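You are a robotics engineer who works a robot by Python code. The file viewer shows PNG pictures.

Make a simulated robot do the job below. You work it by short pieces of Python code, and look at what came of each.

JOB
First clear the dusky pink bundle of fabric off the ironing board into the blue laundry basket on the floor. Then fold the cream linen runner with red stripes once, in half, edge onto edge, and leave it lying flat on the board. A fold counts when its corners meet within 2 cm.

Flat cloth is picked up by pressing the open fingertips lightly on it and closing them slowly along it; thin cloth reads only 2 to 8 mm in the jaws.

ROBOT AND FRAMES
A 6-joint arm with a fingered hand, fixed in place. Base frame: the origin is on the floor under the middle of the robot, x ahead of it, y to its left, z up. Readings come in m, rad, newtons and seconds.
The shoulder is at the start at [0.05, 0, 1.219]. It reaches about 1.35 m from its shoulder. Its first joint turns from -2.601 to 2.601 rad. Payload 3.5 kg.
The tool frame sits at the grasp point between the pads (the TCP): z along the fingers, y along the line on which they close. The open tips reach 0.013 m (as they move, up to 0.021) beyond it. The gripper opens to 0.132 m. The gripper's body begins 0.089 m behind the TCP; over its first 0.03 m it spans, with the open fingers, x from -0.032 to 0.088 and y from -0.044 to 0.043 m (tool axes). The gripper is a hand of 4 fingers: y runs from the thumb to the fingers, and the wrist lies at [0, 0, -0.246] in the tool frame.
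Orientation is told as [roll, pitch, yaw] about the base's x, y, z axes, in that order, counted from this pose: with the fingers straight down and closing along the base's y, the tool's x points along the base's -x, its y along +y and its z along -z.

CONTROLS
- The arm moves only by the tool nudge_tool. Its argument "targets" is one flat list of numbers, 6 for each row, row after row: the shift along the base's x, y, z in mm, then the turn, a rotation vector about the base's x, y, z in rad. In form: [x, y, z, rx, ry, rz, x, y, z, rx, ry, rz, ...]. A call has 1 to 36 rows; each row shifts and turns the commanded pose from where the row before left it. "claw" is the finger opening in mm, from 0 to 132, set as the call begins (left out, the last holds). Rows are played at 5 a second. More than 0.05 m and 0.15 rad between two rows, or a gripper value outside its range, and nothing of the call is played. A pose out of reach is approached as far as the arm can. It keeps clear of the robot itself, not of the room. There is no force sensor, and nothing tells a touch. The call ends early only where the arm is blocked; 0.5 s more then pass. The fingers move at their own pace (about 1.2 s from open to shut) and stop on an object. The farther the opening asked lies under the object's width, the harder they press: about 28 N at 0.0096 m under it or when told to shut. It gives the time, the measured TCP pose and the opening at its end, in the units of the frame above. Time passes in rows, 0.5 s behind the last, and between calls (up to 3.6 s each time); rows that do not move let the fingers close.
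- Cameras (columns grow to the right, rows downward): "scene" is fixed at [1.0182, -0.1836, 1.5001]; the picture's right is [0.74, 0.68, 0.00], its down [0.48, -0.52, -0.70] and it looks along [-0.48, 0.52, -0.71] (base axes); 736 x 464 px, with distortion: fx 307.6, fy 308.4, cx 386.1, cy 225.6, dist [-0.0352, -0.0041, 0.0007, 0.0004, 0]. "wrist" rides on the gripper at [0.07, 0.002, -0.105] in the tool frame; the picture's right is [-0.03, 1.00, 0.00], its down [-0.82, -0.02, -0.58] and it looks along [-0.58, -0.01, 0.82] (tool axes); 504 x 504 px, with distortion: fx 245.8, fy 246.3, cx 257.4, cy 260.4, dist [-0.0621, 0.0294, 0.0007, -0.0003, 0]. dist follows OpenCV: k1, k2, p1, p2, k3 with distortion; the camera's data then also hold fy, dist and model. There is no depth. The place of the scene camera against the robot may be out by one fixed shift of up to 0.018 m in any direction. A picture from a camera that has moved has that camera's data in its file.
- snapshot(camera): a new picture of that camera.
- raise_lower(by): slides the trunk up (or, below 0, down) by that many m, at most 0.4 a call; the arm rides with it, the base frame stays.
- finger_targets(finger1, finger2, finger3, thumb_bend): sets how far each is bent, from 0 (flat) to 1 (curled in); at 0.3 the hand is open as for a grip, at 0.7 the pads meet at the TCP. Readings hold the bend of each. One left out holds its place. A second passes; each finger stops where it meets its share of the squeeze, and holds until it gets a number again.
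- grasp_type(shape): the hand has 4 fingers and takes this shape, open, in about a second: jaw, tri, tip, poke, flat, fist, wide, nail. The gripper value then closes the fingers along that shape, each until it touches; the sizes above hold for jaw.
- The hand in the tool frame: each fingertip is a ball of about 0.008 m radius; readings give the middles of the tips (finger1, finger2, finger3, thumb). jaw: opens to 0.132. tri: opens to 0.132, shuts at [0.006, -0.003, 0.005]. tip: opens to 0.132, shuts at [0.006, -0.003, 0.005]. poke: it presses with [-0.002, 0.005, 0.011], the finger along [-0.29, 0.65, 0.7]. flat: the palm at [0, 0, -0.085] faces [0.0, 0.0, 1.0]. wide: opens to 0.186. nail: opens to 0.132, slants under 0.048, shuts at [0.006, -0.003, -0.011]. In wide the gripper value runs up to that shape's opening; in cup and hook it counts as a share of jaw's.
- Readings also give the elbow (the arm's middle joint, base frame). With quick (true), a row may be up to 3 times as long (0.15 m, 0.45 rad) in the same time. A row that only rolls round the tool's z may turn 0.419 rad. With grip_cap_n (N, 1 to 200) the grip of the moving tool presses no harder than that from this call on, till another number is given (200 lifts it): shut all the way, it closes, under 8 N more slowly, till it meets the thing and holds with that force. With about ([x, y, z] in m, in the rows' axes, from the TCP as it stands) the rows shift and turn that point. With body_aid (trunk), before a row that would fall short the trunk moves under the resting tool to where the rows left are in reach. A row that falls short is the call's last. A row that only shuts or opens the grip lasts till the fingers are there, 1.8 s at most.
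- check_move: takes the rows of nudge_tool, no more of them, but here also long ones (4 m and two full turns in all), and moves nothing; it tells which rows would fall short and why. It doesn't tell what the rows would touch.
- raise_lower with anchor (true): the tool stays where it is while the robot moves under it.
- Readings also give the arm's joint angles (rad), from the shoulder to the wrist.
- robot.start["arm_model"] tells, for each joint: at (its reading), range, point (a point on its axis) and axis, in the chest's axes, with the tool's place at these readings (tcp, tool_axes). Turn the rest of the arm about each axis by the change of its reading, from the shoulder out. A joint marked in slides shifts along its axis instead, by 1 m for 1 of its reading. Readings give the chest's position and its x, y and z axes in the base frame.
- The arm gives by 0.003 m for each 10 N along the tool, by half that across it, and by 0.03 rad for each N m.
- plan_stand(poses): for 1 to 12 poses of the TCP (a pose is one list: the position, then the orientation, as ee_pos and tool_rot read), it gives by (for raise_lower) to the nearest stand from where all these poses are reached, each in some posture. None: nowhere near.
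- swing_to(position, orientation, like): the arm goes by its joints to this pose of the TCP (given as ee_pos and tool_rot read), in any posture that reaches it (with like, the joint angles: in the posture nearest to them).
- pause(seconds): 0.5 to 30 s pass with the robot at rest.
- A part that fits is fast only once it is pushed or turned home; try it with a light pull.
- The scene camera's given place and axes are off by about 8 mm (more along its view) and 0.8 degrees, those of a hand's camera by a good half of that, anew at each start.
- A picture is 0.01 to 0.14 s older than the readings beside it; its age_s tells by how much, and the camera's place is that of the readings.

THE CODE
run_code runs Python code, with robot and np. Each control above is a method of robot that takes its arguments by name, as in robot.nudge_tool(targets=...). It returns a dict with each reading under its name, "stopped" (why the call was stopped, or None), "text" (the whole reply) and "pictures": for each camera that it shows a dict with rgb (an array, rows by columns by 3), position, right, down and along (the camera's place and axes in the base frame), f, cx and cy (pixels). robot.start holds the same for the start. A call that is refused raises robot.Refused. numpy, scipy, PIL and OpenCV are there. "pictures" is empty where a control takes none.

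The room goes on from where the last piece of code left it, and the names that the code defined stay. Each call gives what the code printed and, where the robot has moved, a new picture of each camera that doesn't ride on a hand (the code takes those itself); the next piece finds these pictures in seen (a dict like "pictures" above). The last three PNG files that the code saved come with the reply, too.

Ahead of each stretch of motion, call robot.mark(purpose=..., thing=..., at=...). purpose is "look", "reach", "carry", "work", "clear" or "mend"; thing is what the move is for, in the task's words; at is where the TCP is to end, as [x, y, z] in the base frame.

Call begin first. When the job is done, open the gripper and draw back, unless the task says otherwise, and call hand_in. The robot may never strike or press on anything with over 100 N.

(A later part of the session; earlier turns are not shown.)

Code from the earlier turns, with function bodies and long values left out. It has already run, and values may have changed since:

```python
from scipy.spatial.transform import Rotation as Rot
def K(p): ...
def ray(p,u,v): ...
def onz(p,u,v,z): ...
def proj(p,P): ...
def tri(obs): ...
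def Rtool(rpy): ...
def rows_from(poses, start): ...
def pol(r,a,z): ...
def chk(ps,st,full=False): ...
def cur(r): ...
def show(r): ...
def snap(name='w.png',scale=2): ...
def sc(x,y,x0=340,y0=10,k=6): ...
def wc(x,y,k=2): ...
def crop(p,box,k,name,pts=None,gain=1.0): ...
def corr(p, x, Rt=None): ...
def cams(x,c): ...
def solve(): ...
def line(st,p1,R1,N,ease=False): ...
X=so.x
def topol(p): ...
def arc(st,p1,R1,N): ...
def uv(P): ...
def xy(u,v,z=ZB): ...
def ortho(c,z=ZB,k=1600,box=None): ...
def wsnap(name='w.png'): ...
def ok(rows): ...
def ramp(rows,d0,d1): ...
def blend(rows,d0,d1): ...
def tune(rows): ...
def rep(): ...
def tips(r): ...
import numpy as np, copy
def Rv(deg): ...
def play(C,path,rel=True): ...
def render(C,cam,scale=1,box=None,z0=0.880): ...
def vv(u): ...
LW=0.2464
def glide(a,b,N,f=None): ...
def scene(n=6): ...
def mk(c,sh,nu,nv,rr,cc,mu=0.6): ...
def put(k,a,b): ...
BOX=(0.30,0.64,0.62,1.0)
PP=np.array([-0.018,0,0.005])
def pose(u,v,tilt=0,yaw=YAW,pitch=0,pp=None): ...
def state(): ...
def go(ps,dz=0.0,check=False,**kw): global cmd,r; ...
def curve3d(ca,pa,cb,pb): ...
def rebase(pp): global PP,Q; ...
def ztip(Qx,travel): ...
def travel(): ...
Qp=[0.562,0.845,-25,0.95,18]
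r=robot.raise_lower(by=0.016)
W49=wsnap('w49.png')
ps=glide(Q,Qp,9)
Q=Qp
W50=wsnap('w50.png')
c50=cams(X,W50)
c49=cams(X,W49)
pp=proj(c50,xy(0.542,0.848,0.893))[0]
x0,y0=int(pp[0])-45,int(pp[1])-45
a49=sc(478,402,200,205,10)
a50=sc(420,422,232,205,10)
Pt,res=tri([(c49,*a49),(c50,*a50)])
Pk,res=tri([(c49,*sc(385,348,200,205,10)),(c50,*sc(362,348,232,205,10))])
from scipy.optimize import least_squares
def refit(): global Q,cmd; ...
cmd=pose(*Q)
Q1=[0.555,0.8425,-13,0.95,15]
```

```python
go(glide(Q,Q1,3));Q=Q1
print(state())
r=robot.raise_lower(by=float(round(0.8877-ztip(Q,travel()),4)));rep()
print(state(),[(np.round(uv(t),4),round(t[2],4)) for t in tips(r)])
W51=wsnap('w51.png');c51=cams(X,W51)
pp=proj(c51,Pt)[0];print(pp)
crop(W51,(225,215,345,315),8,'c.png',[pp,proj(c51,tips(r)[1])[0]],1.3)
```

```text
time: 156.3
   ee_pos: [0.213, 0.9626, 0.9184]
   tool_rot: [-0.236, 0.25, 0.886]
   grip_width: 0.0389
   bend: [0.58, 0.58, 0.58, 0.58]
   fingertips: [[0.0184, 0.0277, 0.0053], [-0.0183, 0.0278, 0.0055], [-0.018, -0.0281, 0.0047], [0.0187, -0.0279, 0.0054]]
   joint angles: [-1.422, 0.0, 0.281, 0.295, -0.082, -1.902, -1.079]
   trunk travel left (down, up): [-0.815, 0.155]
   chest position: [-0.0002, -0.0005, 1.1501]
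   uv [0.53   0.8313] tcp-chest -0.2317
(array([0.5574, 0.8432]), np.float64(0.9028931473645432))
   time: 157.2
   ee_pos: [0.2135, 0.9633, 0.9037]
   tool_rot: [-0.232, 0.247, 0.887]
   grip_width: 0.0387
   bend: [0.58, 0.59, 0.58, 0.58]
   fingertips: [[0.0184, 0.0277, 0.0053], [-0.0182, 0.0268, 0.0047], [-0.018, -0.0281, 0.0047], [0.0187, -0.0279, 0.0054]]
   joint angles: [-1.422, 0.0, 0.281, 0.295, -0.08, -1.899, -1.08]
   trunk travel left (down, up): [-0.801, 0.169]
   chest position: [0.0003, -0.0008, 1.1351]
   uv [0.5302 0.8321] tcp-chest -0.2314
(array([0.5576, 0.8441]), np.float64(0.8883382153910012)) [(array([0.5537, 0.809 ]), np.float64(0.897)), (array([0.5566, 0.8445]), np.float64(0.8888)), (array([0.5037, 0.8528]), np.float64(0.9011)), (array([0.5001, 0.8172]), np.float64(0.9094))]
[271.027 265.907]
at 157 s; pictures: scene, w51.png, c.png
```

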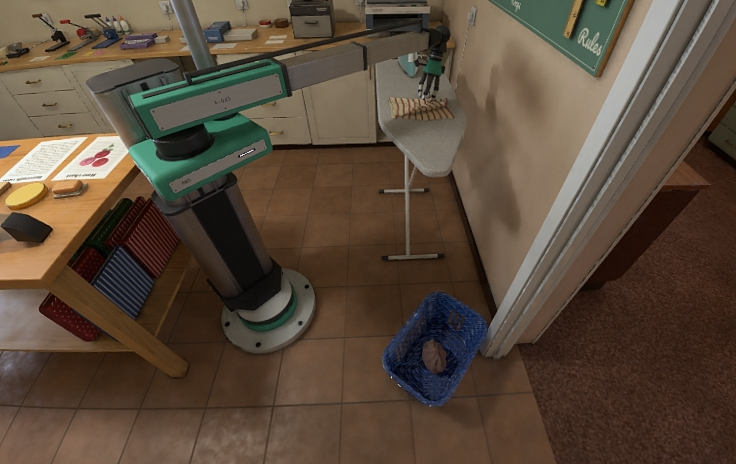

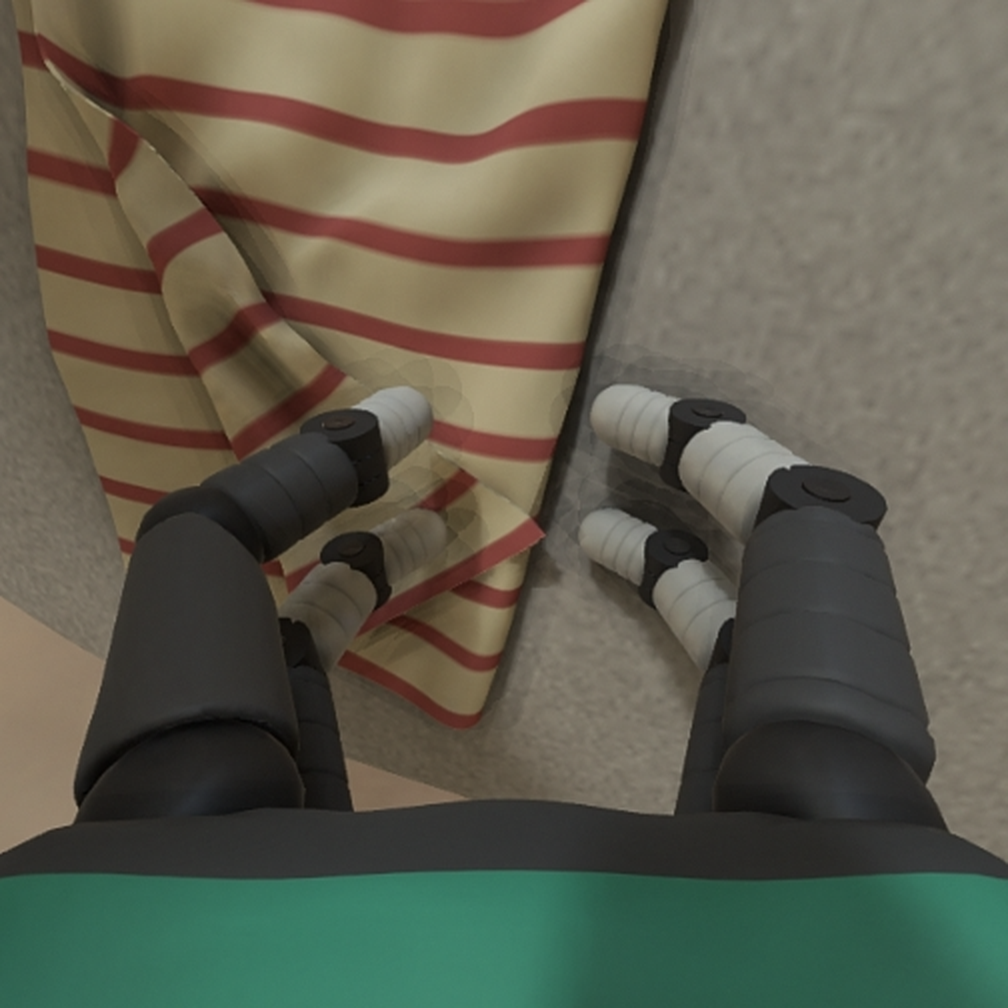

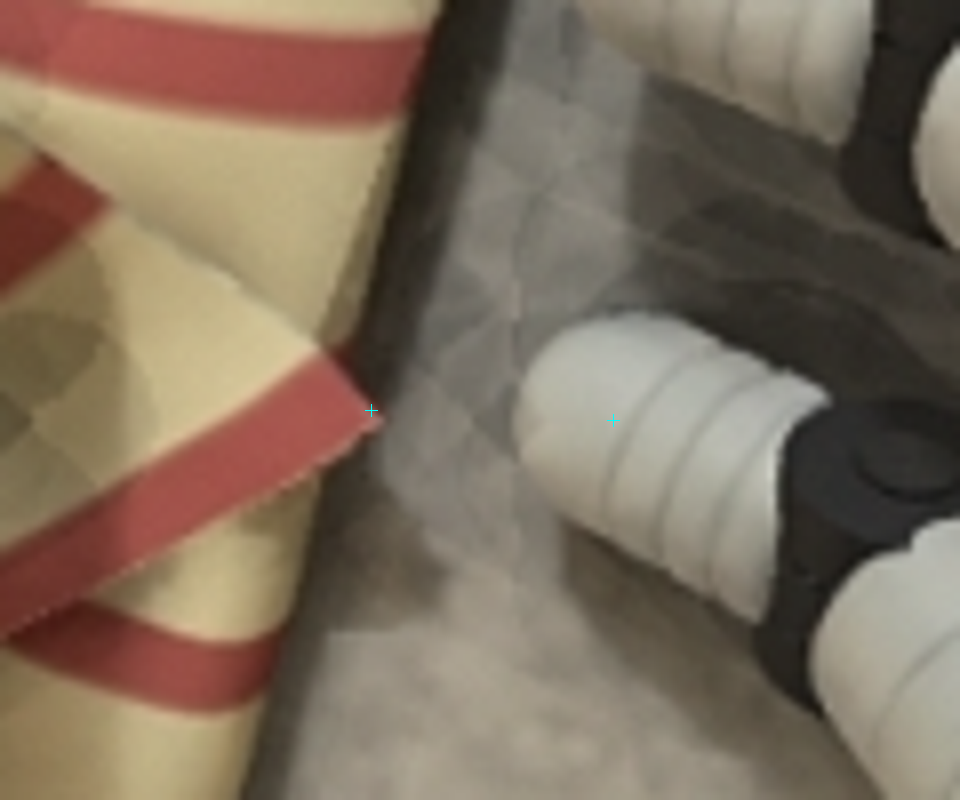

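```python
Qa=[0.5432,0.8447,-14,0.95,15];Qb=[0.5402,0.8452,-20.5,0.95,15]
print(ztip(Qa,travel()),ztip(Qb,travel()))
go(glide(Q,Qa,4)+glide(Qa,Qb,4));Q=Qb
print(state(),[(np.round(uv(t),4),round(t[2],4)) for t in tips(r)])
W52=wsnap('w52.png');c52=cams(X,W52)
crop(W52,(225,215,345,315),8,'c.png',[proj(c52,Pt)[0],proj(c52,tips(r)[1])[0]],1.3)
```

```text
0.8889852762144765 0.8942748557038749
   time: 159.5
   ee_pos: [0.2257, 0.9557, 0.9118]
   tool_rot: [-0.369, 0.246, 0.853]
   grip_width: 0.0384
   bend: [0.58, 0.58, 0.58, 0.58]
   fingertips: [[0.0184, 0.0277, 0.0053], [-0.0182, 0.0263, 0.0056], [-0.018, -0.0281, 0.0047], [0.0187, -0.0279, 0.0054]]
   joint angles: [-1.435, 0.0, 0.286, 0.3, -0.192, -1.97, -1.073]
   trunk travel left (down, up): [-0.801, 0.169]
   chest position: [0.0005, -0.0004, 1.1348]
   uv [0.5162 0.8354] tcp-chest -0.223
(array([0.5414, 0.8476]), np.float64(0.8930983990979474)) [(array([0.5386, 0.8123]), np.float64(0.9018)), (array([0.5396, 0.8479]), np.float64(0.8931)), (array([0.4896, 0.8561]), np.float64(0.913)), (array([0.4871, 0.8204]), np.float64(0.9212))]
at 159 s; pictures: scene, w52.png, c.png
```

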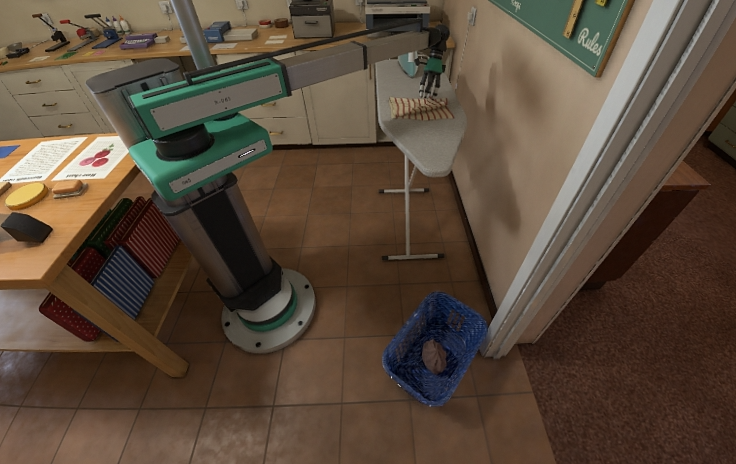

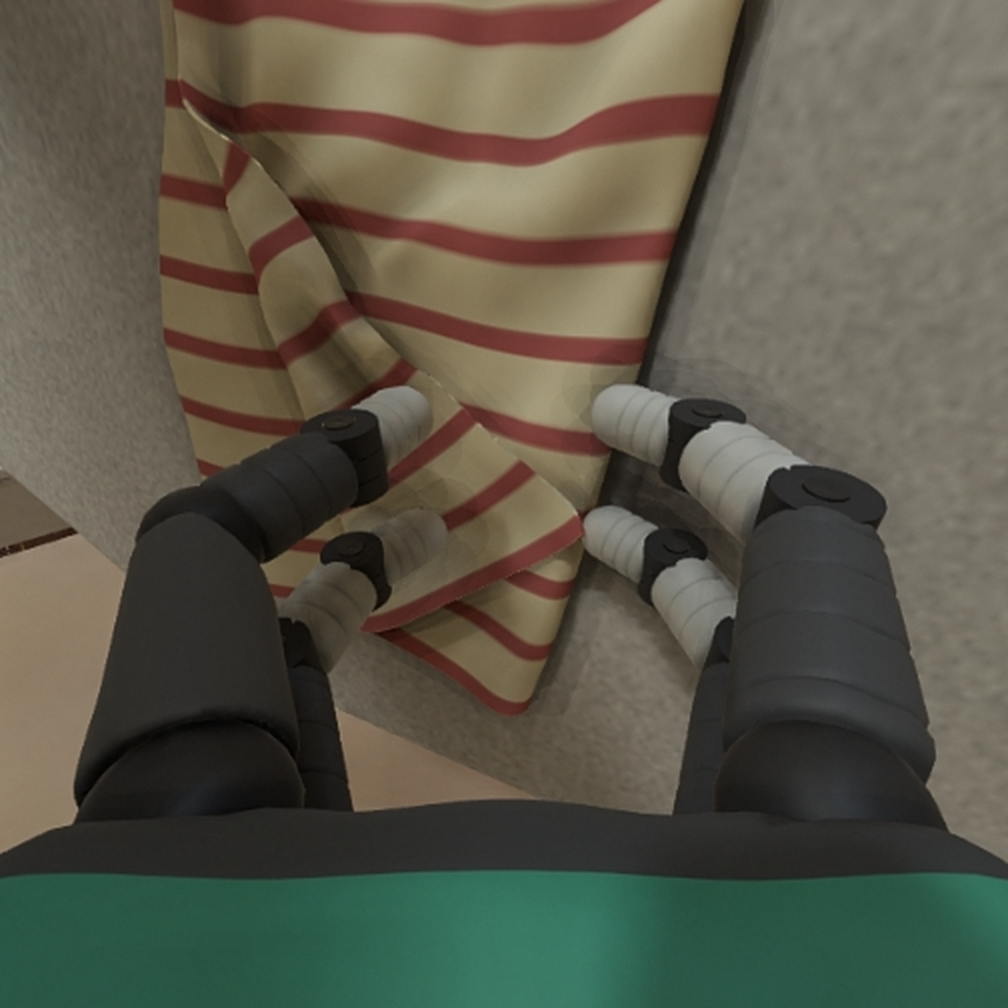

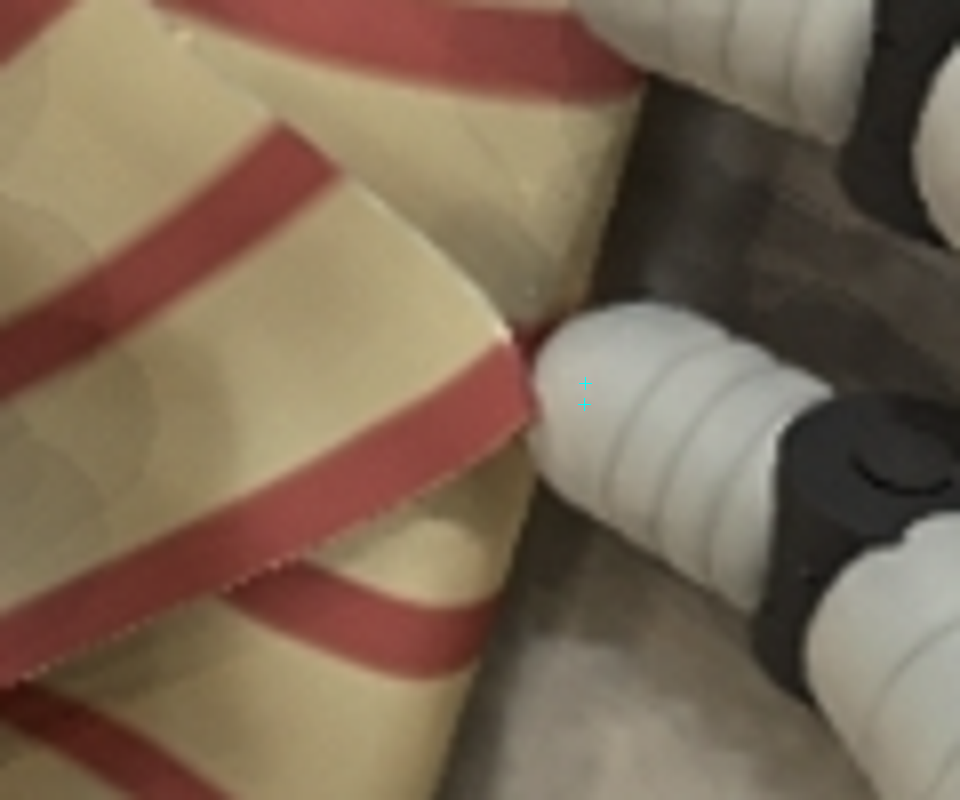

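```python
for nm,c,pts in (('51',c51,dict(s2=(45,155),s1=(325,350),vx=(383,424))),('52',c52,dict(s2=(278,118),s1=(510,335),vx=(537,418)))):
    for k_,p_ in pts.items():
        print(nm,k_,[ (z,np.round(uv(onz(c,*sc(*p_,225,215,8),z)),4)) for z in (0.886,0.890,0.895,0.900,0.905)])
print(uv(c52['position']),c52['position'][2])
S=scene();crop(S,(410,88,446,116),28,'a.png',None,1.3)
```

```text
51 s2 [(0.886, array([0.5103, 0.8347])), (0.89, array([0.5116, 0.8333])), (0.895, array([0.5131, 0.8317])), (0.9, array([0.5146, 0.83  ])), (0.905, array([0.5162, 0.8283]))]
51 s1 [(0.886, array([0.5342, 0.8453])), (0.89, array([0.5347, 0.8437])), (0.895, array([0.5354, 0.8416])), (0.9, array([0.5361, 0.8395])), (0.905, array([0.5368, 0.8375]))]
51 vx [(0.886, array([0.5396, 0.8503])), (0.89, array([0.54  , 0.8485])), (0.895, array([0.5405, 0.8462])), (0.9, array([0.541, 0.844])), (0.905, array([0.5414, 0.8418]))]
52 s2 [(0.886, array([0.5101, 0.8342])), (0.89, array([0.5114, 0.8329])), (0.895, array([0.513 , 0.8314])), (0.9, array([0.5146, 0.8298])), (0.905, array([0.5162, 0.8283]))]
52 s1 [(0.886, array([0.5318, 0.8469])), (0.89, array([0.5324, 0.8453])), (0.895, array([0.5333, 0.8433])), (0.9, array([0.5342, 0.8413])), (0.905, array([0.535 , 0.8393]))]
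52 vx [(0.886, array([0.5352, 0.8531])), (0.89, array([0.5358, 0.8514])), (0.895, array([0.5366, 0.8491])), (0.9, array([0.5373, 0.8469])), (0.905, array([0.538 , 0.8447]))]
[0.5564 0.7899] 1.0294700353917619
at 159 s; pictures: a.png
```

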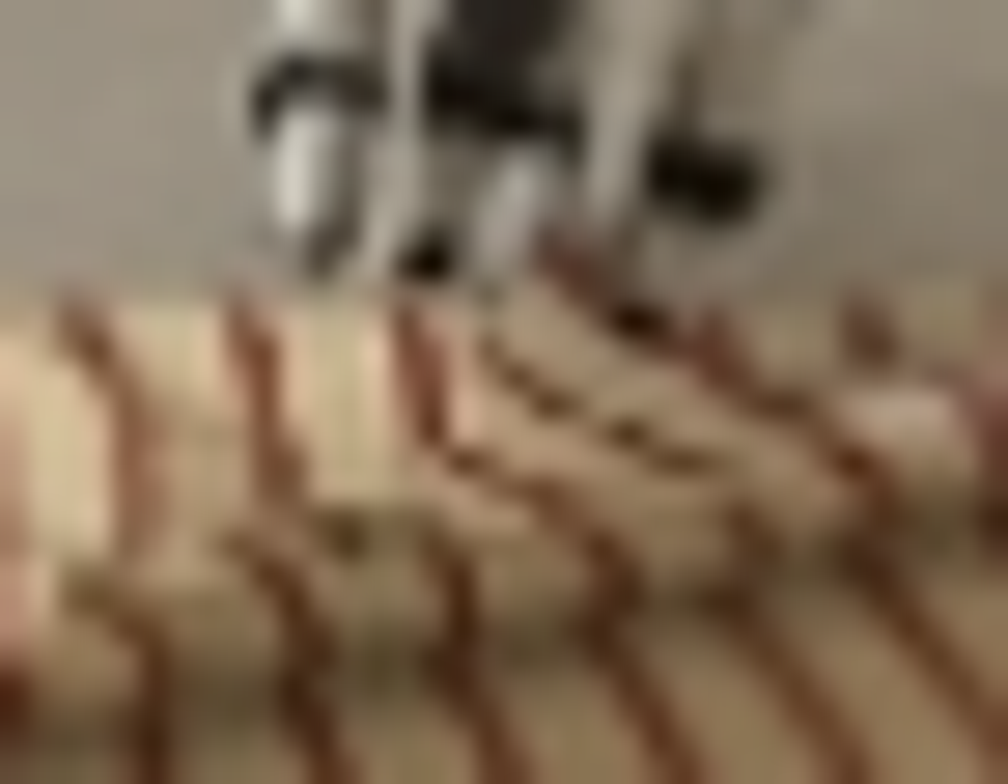

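```python
r=robot.nudge_tool(targets=[0]*6,claw=0,grip_cap_n=6);rep()
print([(np.round(uv(t),4),round(t[2],4)) for t in tips(r)])
W53=wsnap('w53.png');c53=cams(X,W53)
crop(W53,(195,215,315,315),8,'c.png',None,1.3)
```

```text
time: 161.4
   ee_pos: [0.2255, 0.9557, 0.9118]
   tool_rot: [-0.369, 0.248, 0.853]
   grip_width: 0.0
   bend: [0.7, 0.69, 0.69, 0.7]
   fingertips: [[0.018, 0.0068, 0.0068], [-0.0187, 0.0071, 0.0065], [-0.0182, -0.0076, 0.0072], [0.0183, -0.005, 0.0062]]
   joint angles: [-1.435, 0.0, 0.286, 0.3, -0.192, -1.97, -1.073]
   trunk travel left (down, up): [-0.801, 0.169]
   chest position: [0.0005, -0.0004, 1.1348]
   uv [0.5163 0.8352] tcp-chest -0.223
[(array([0.5189, 0.8154]), np.float64(0.9077)), (array([0.5217, 0.8509]), np.float64(0.8989)), (array([0.5078, 0.8525]), np.float64(0.9035)), (array([0.5082, 0.817 ]), np.float64(0.9124))]
at 162 s; pictures: scene, w53.png, c.png
```

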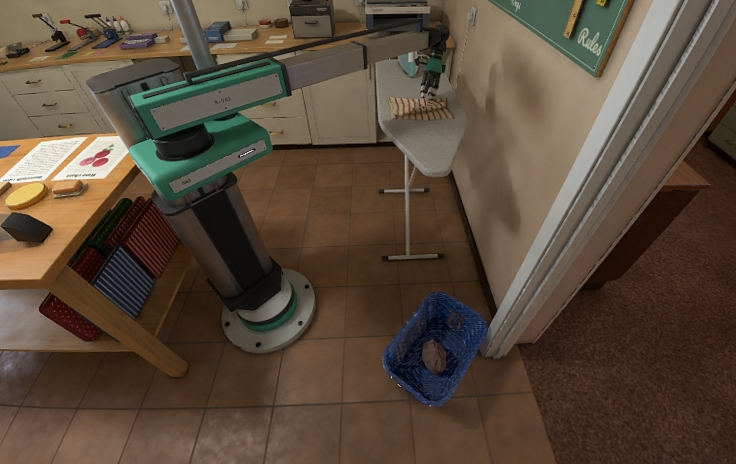

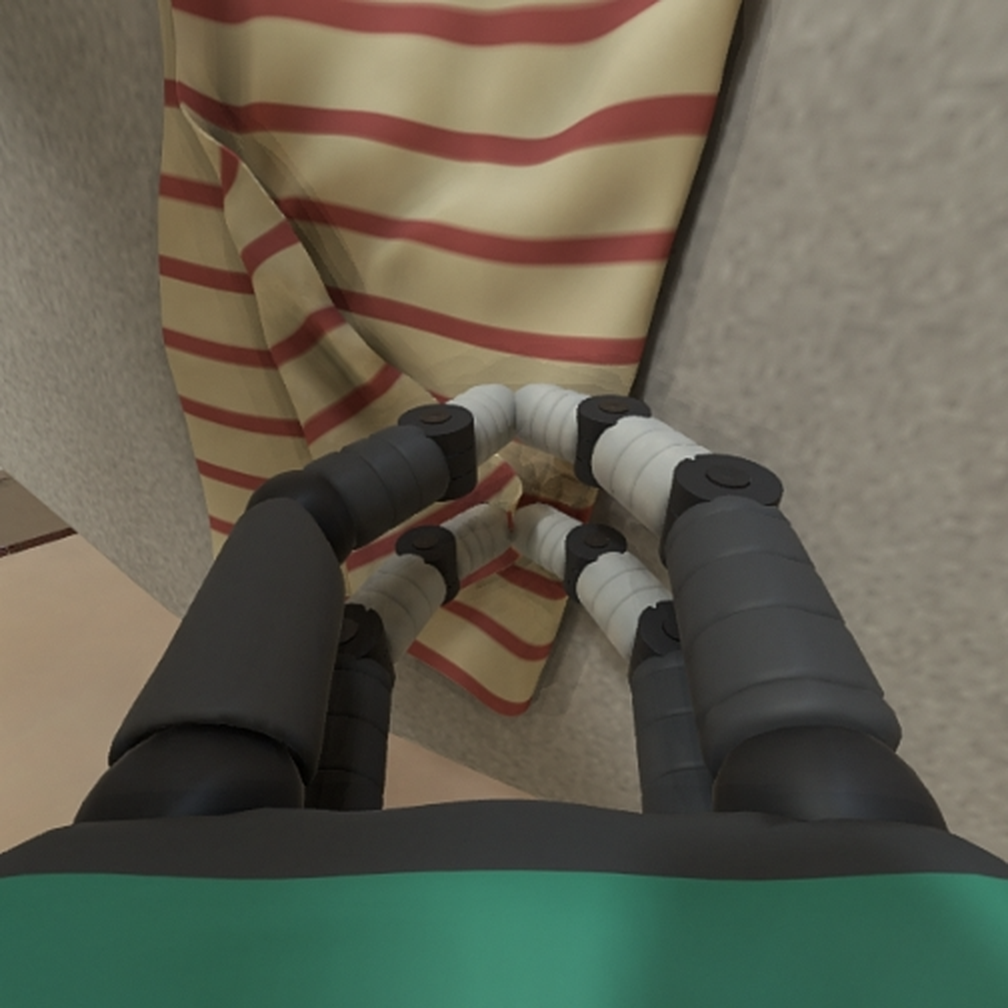

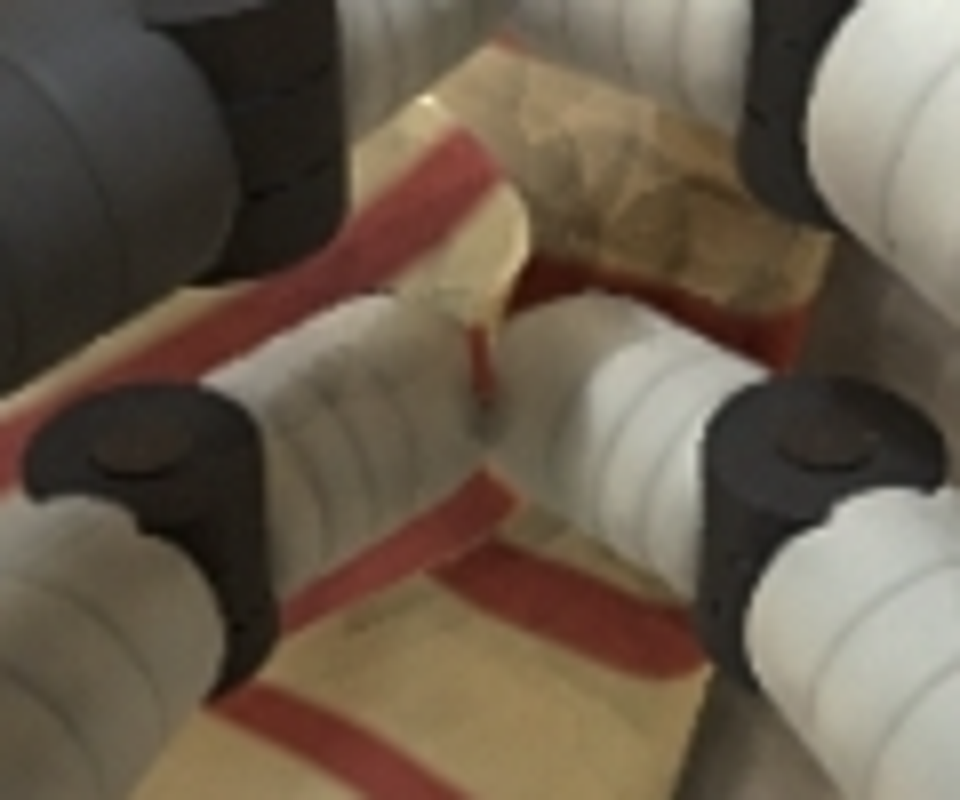

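```python
S=scene(3)
crop(S,(420,130,520,370),4,'a.png',None,1.5)
for px in ((452,186),(470,258),(484,316),(486,300)):
    print(px,uv(onz(S,*px,0.0)))
PM=np.array([-0.018,0,0.006])
rebase(PM);print(Q,ztip(Q,travel()),state())
for q in ([0.47,0.875,5,1.15,10],[0.43,0.90,25,1.35,5],[0.40,0.915,30,1.45,3],[0.365,0.93,30,1.45,3]):
    P_,R_=pose(*q);w=P_-LW*R_[:,2]
    print(q,round(ztip(q,travel()),4),'wrist',uv(w))
```

```text
(452, 186) [0.9839 1.1741]
(470, 258) [0.2899 1.1504]
(484, 316) [-0.0943  1.1358]
(486, 300) [-0.0009  1.1716]
[np.float64(0.5139414474880345), np.float64(0.8492813739505557), -20.5, 0.95, 15] 0.9031759065207783 (array([0.5153, 0.8514]), np.float64(0.9019566994908615))
[0.47, 0.875, 5, 1.15, 10] 0.8852 wrist [0.4588 0.9072]
[0.43, 0.9, 25, 1.35, 5] 0.9066 wrist [0.3418 0.9606]
[0.4, 0.915, 30, 1.45, 3] 0.9168 wrist [0.2975 0.9892]
[0.365, 0.93, 30, 1.45, 3] 0.9168 wrist [0.2625 1.0042]
at 166 s; pictures: a.png
```

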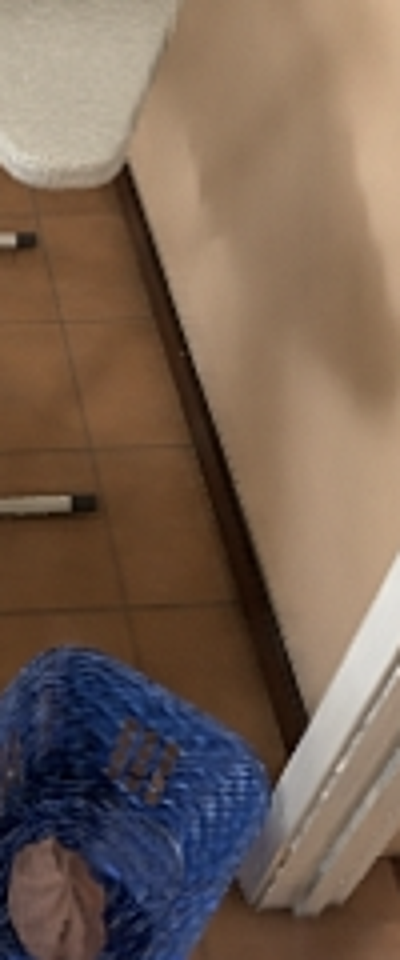

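```python
Qm=[0.408,0.910,30,1.42,4]
Pm_,Rm_=pose(*Qm)
robot.mark(purpose='work',thing='cream linen runner (right top corner)',at=[float(Pm_[0]),float(Pm_[1]),0.955])
ps=glide(Q,Qm,13)
chk=robot.check_move(targets=rows_from(ps,cmd))['text'];print(chk)
assert chk.startswith('every row')
r=robot.raise_lower(by=0.040)
Wl=wsnap('w54.png')
print(r['fingertips'])
go(ps);Q=Qm
print(state())
W55=wsnap('w55.png');c55=cams(X,W55)
S=scene(2);crop(S,(384,68,460,126),15,'a.png',None,1.3)
```

```text
every row is in reach
fingertips at the last pose, as now bent (base frame): [[0.346, 0.899, 0.922], [0.35, 0.935, 0.918], [0.362, 0.933, 0.91], [0.355, 0.897, 0.916]]
[[0.018, 0.0061, 0.0067], [-0.0184, 0.005, 0.0069], [-0.0184, -0.0087, 0.0074], [0.0183, -0.005, 0.0062]]
   time: 172.2
   ee_pos: [0.3559, 0.9169, 0.9622]
   tool_rot: [0.524, 0.062, 1.446]
   grip_width: 0.0
   bend: [0.7, 0.7, 0.69, 0.7]
   fingertips: [[0.018, 0.0061, 0.0067], [-0.0184, 0.005, 0.0069], [-0.018, -0.0078, 0.0081], [0.0189, -0.004, 0.006]]
   joint angles: [-1.133, 0.0, 0.258, 0.272, 0.487, -1.778, -1.817]
   trunk travel left (down, up): [-0.841, 0.129]
   chest position: [-0.0015, -0.0004, 1.1764]
   uv [0.3967 0.9   ] tcp-chest -0.2142
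(array([0.4099, 0.9121]), np.float64(0.9558997480079732))
at 174 s; pictures: scene, w54.png, w55.png, a.png
```

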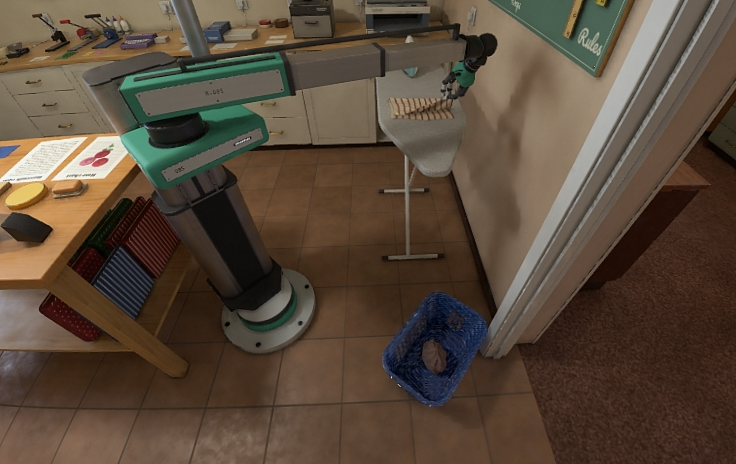

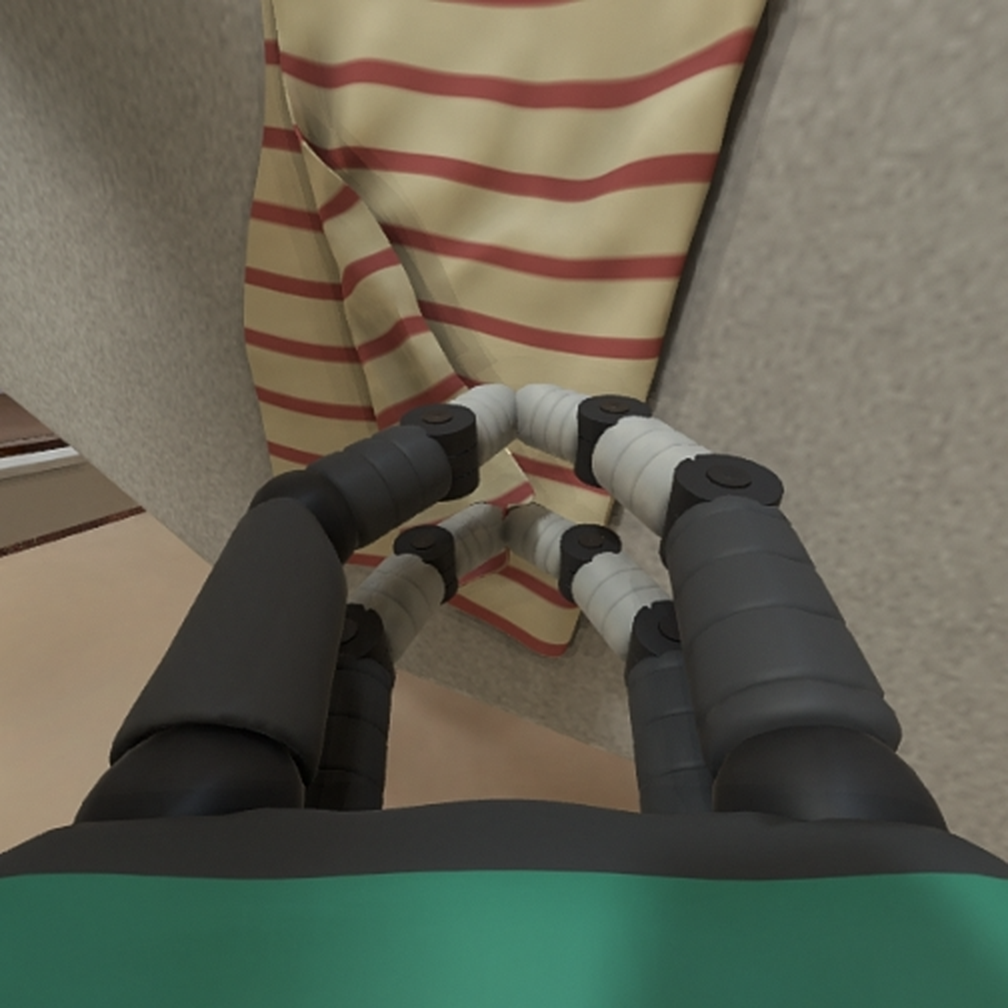

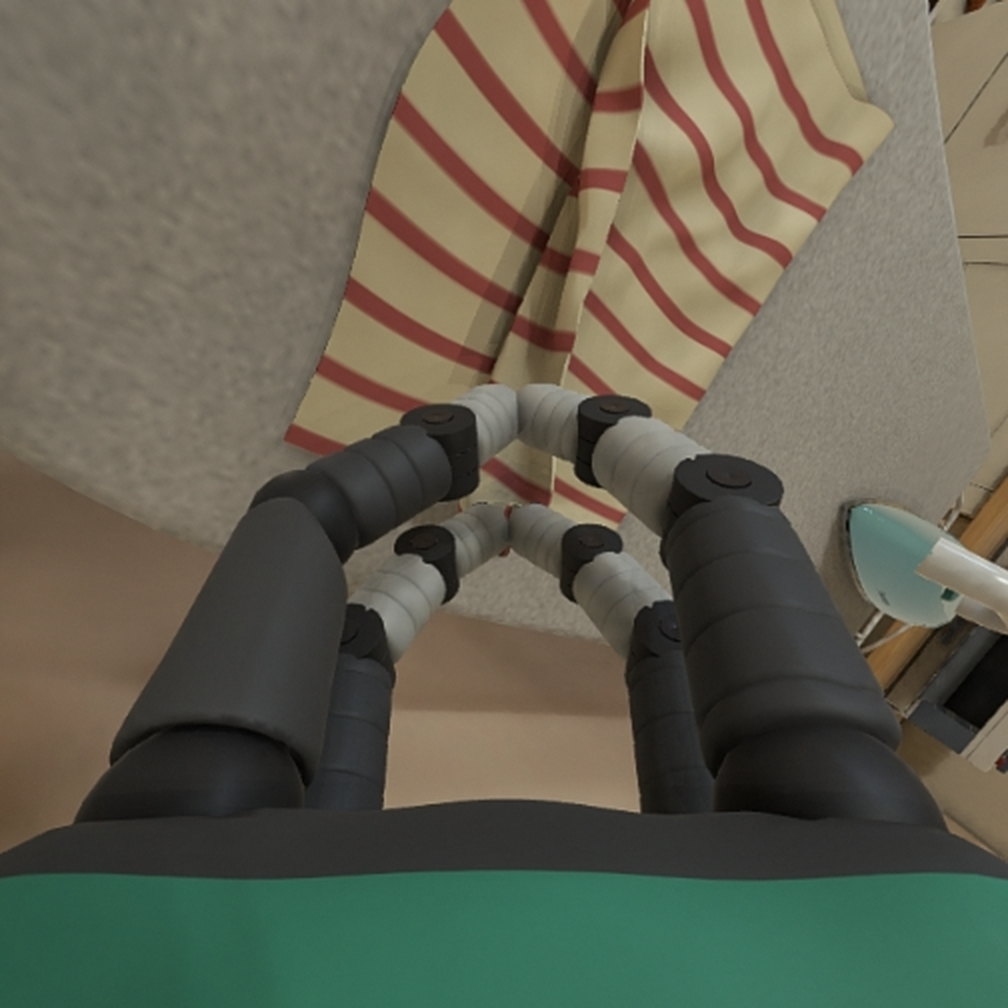

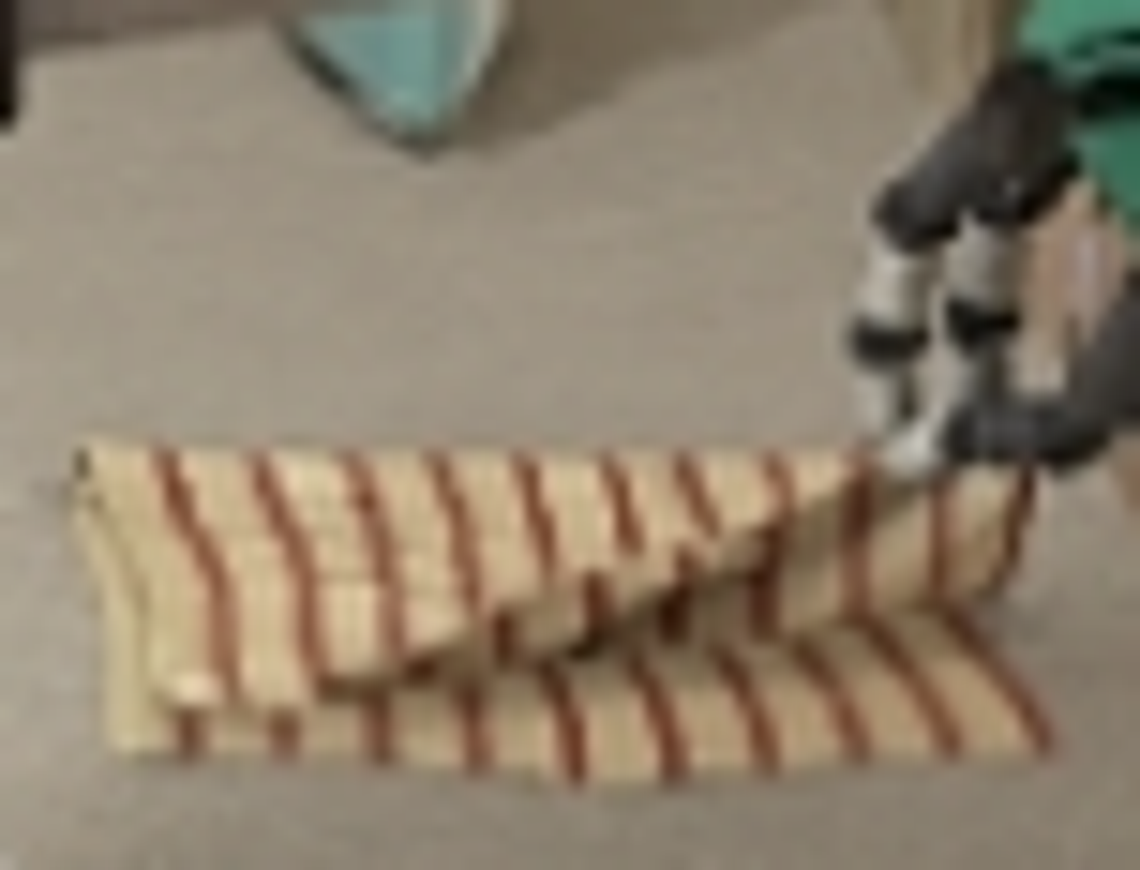

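```python
Qn=[0.366,0.925,23,1.48,3]
Pm_,Rm_=pose(*Qn)
robot.mark(purpose='work',thing='cream linen runner (right top corner)',at=[float(Pm_[0]),float(Pm_[1]),0.91])
r=robot.raise_lower(by=-0.032)
print(ztip(Qn,travel()))
go(glide(Q,Qn,7));Q=Qn
print(state())
W56=wsnap('w56.png');c56=cams(X,W56)
ortho(c56,0.883,2400,BOX).save('o.png')
S=scene(1);crop(S,(384,68,460,126),15,'a.png',None,1.3)
```

```text
0.911015823582693
   time: 177.3
   ee_pos: [0.3967, 0.8973, 0.9176]
   tool_rot: [0.405, 0.047, 1.495]
   grip_width: 0.0
   bend: [0.7, 0.71, 0.69, 0.7]
   fingertips: [[0.018, 0.0061, 0.0067], [-0.0184, 0.005, 0.0069], [-0.018, -0.0078, 0.0081], [0.0189, -0.004, 0.006]]
   joint angles: [-1.114, 0.0, 0.255, 0.267, 0.361, -1.758, -1.908]
   trunk travel left (down, up): [-0.809, 0.161]
   chest position: [-0.0006, 0.0004, 1.1424]
   uv [0.354 0.915] tcp-chest -0.2248
(array([0.3673, 0.9269]), np.float64(0.9112457868220424))
at 180 s; pictures: scene, w56.png, o.png, a.png
```

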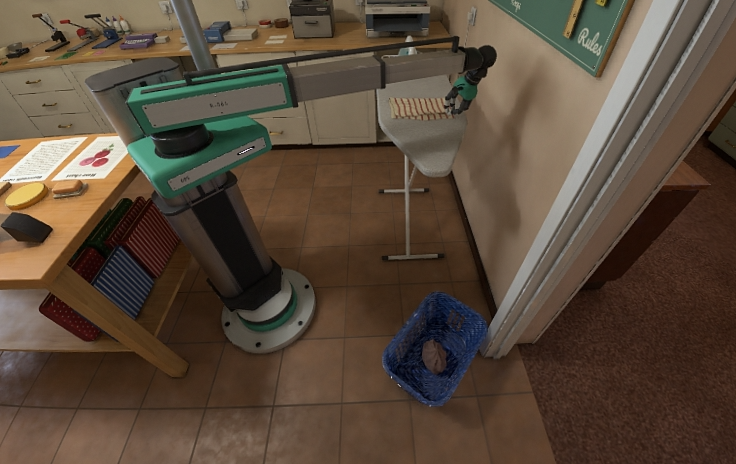

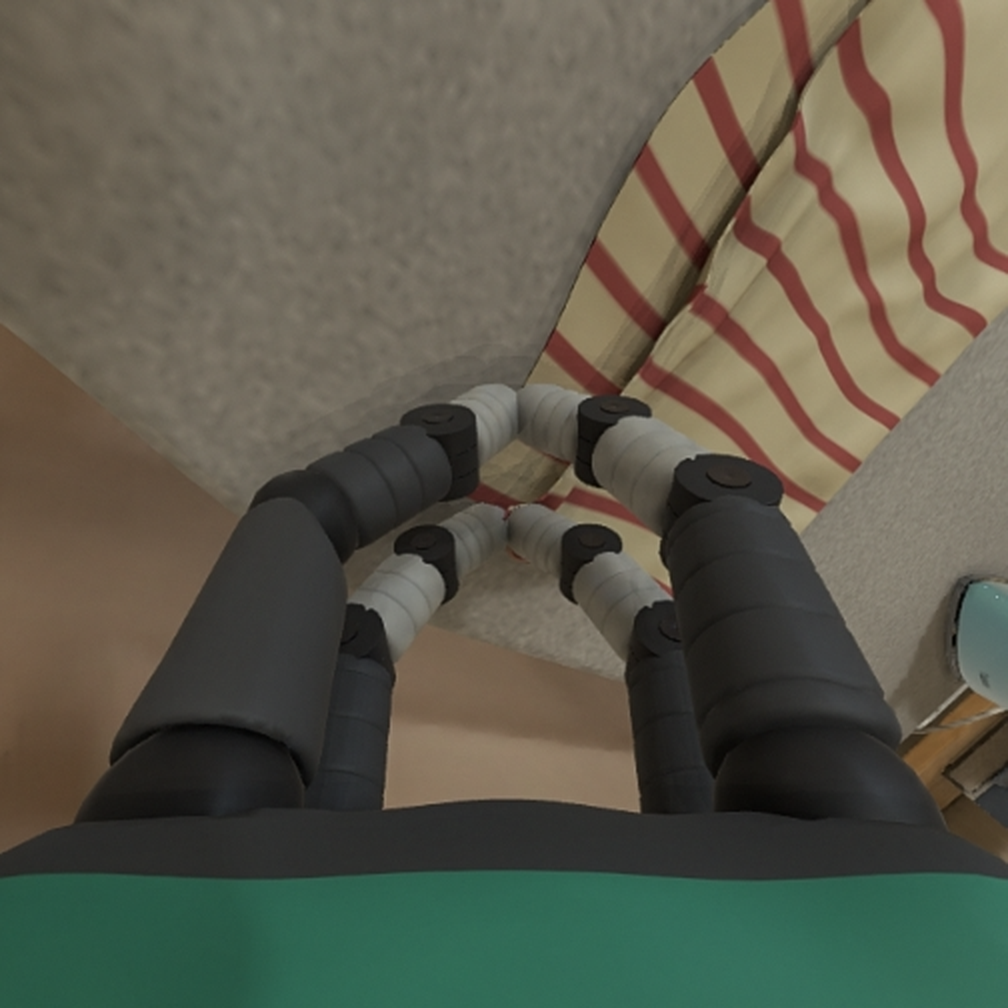

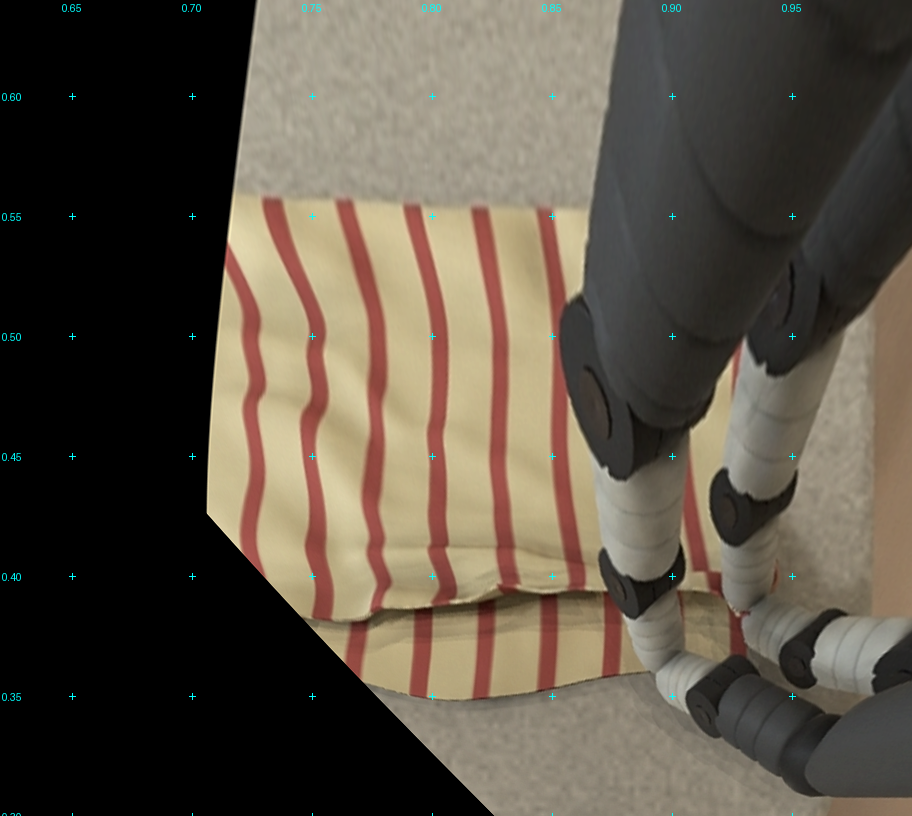

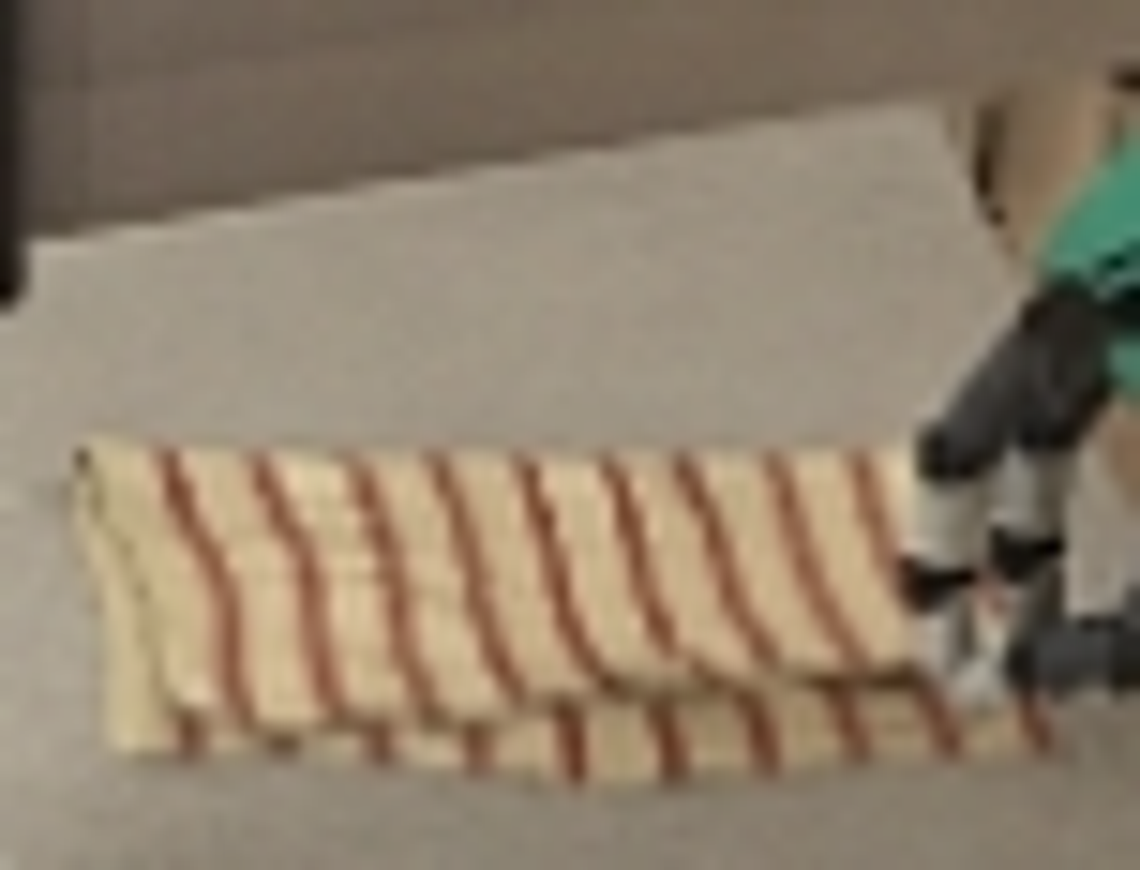

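```python
crop(W56,(215,175,365,325),7,'c.png',[proj(c56,xy(0.362,0.931,0.881))[0]],1.4)
print(uv(c56['position']),c56['position'][2])
for nm,p_ in dict(h1=(840,38),h2=(795,115),h3=(742,200),h4=(698,287),h5=(645,362),h6=(570,470),h7=(548,497)).items():
    print(nm,[ (z,np.round(uv(onz(c56,*wc(*p_),z)),3)) for z in (0.885,0.895,0.905)])
```

```text
[0.282  0.8932] 1.023052735910522
h1 [(0.885, array([0.38 , 0.758])), (0.895, array([0.373, 0.768])), (0.905, array([0.366, 0.778]))]
h2 [(0.885, array([0.383, 0.778])), (0.895, array([0.376, 0.786])), (0.905, array([0.369, 0.795]))]
h3 [(0.885, array([0.386, 0.804])), (0.895, array([0.378, 0.81 ])), (0.905, array([0.371, 0.817]))]
h4 [(0.885, array([0.392, 0.831])), (0.895, array([0.384, 0.835])), (0.905, array([0.376, 0.84 ]))]
h5 [(0.885, array([0.393, 0.86 ])), (0.895, array([0.385, 0.862])), (0.905, array([0.377, 0.865]))]
h6 [(0.885, array([0.394, 0.904])), (0.895, array([0.386, 0.904])), (0.905, array([0.378, 0.903]))]
h7 [(0.885, array([0.393, 0.917])), (0.895, array([0.385, 0.915])), (0.905, array([0.377, 0.913]))]
at 180 s; pictures: c.png
```

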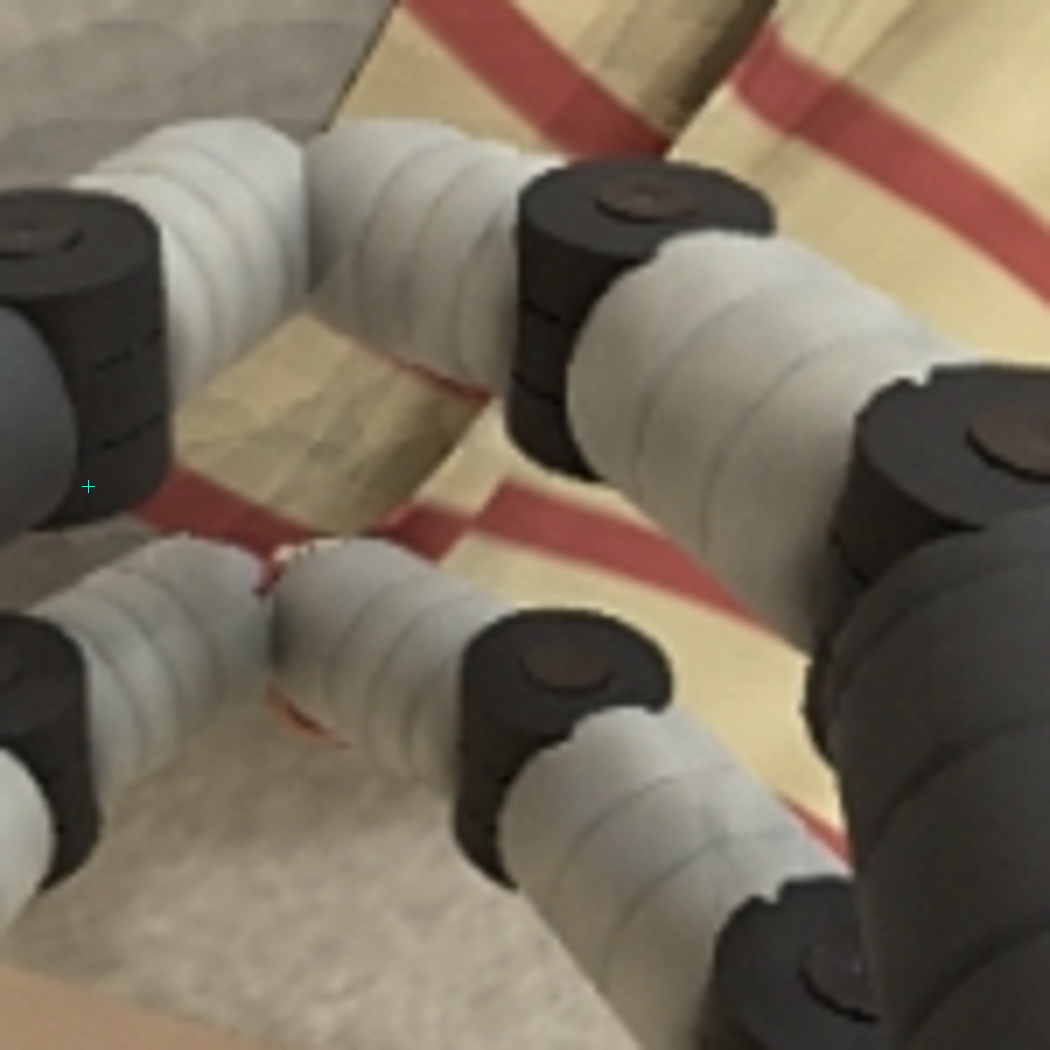

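```python
Qn=[0.357,0.930,23,1.48,3]
Pm_,Rm_=pose(*Qn)
robot.mark(purpose='work',thing='cream linen runner (right top corner)',at=[float(Pm_[0]),float(Pm_[1]),0.904])
r=robot.raise_lower(by=-0.013)
go(glide(Q,Qn,3));Q=Qn
print(state(),[(np.round(uv(t),4),round(t[2],4)) for t in tips(r)])
W57=wsnap('w57.png');c57=cams(X,W57)
ortho(c57,0.883,2400,BOX).save('o.png')
S=scene(1);crop(S,(384,68,460,126),15,'a.png',None,1.3)
```

```text
time: 181.6
   ee_pos: [0.4048, 0.8944, 0.9052]
   tool_rot: [0.405, 0.049, 1.495]
   grip_width: 0.0
   bend: [0.7, 0.71, 0.69, 0.7]
   fingertips: [[0.018, 0.0061, 0.0067], [-0.0184, 0.005, 0.0069], [-0.018, -0.0078, 0.0081], [0.0189, -0.004, 0.006]]
   joint angles: [-1.105, 0.0, 0.257, 0.269, 0.361, -1.763, -1.916]
   trunk travel left (down, up): [-0.796, 0.174]
   chest position: [-0.0005, 0.0006, 1.1302]
   uv [0.3462 0.9187] tcp-chest -0.225
(array([0.3595, 0.9306]), np.float64(0.8988103574916987)) [(array([0.3406, 0.8995]), np.float64(0.9023)), (array([0.3636, 0.9277]), np.float64(0.8999)), (array([0.3546, 0.9345]), np.float64(0.8938)), (array([0.3327, 0.9049]), np.float64(0.899))]
at 184 s; pictures: scene, w57.png, o.png, a.png
```

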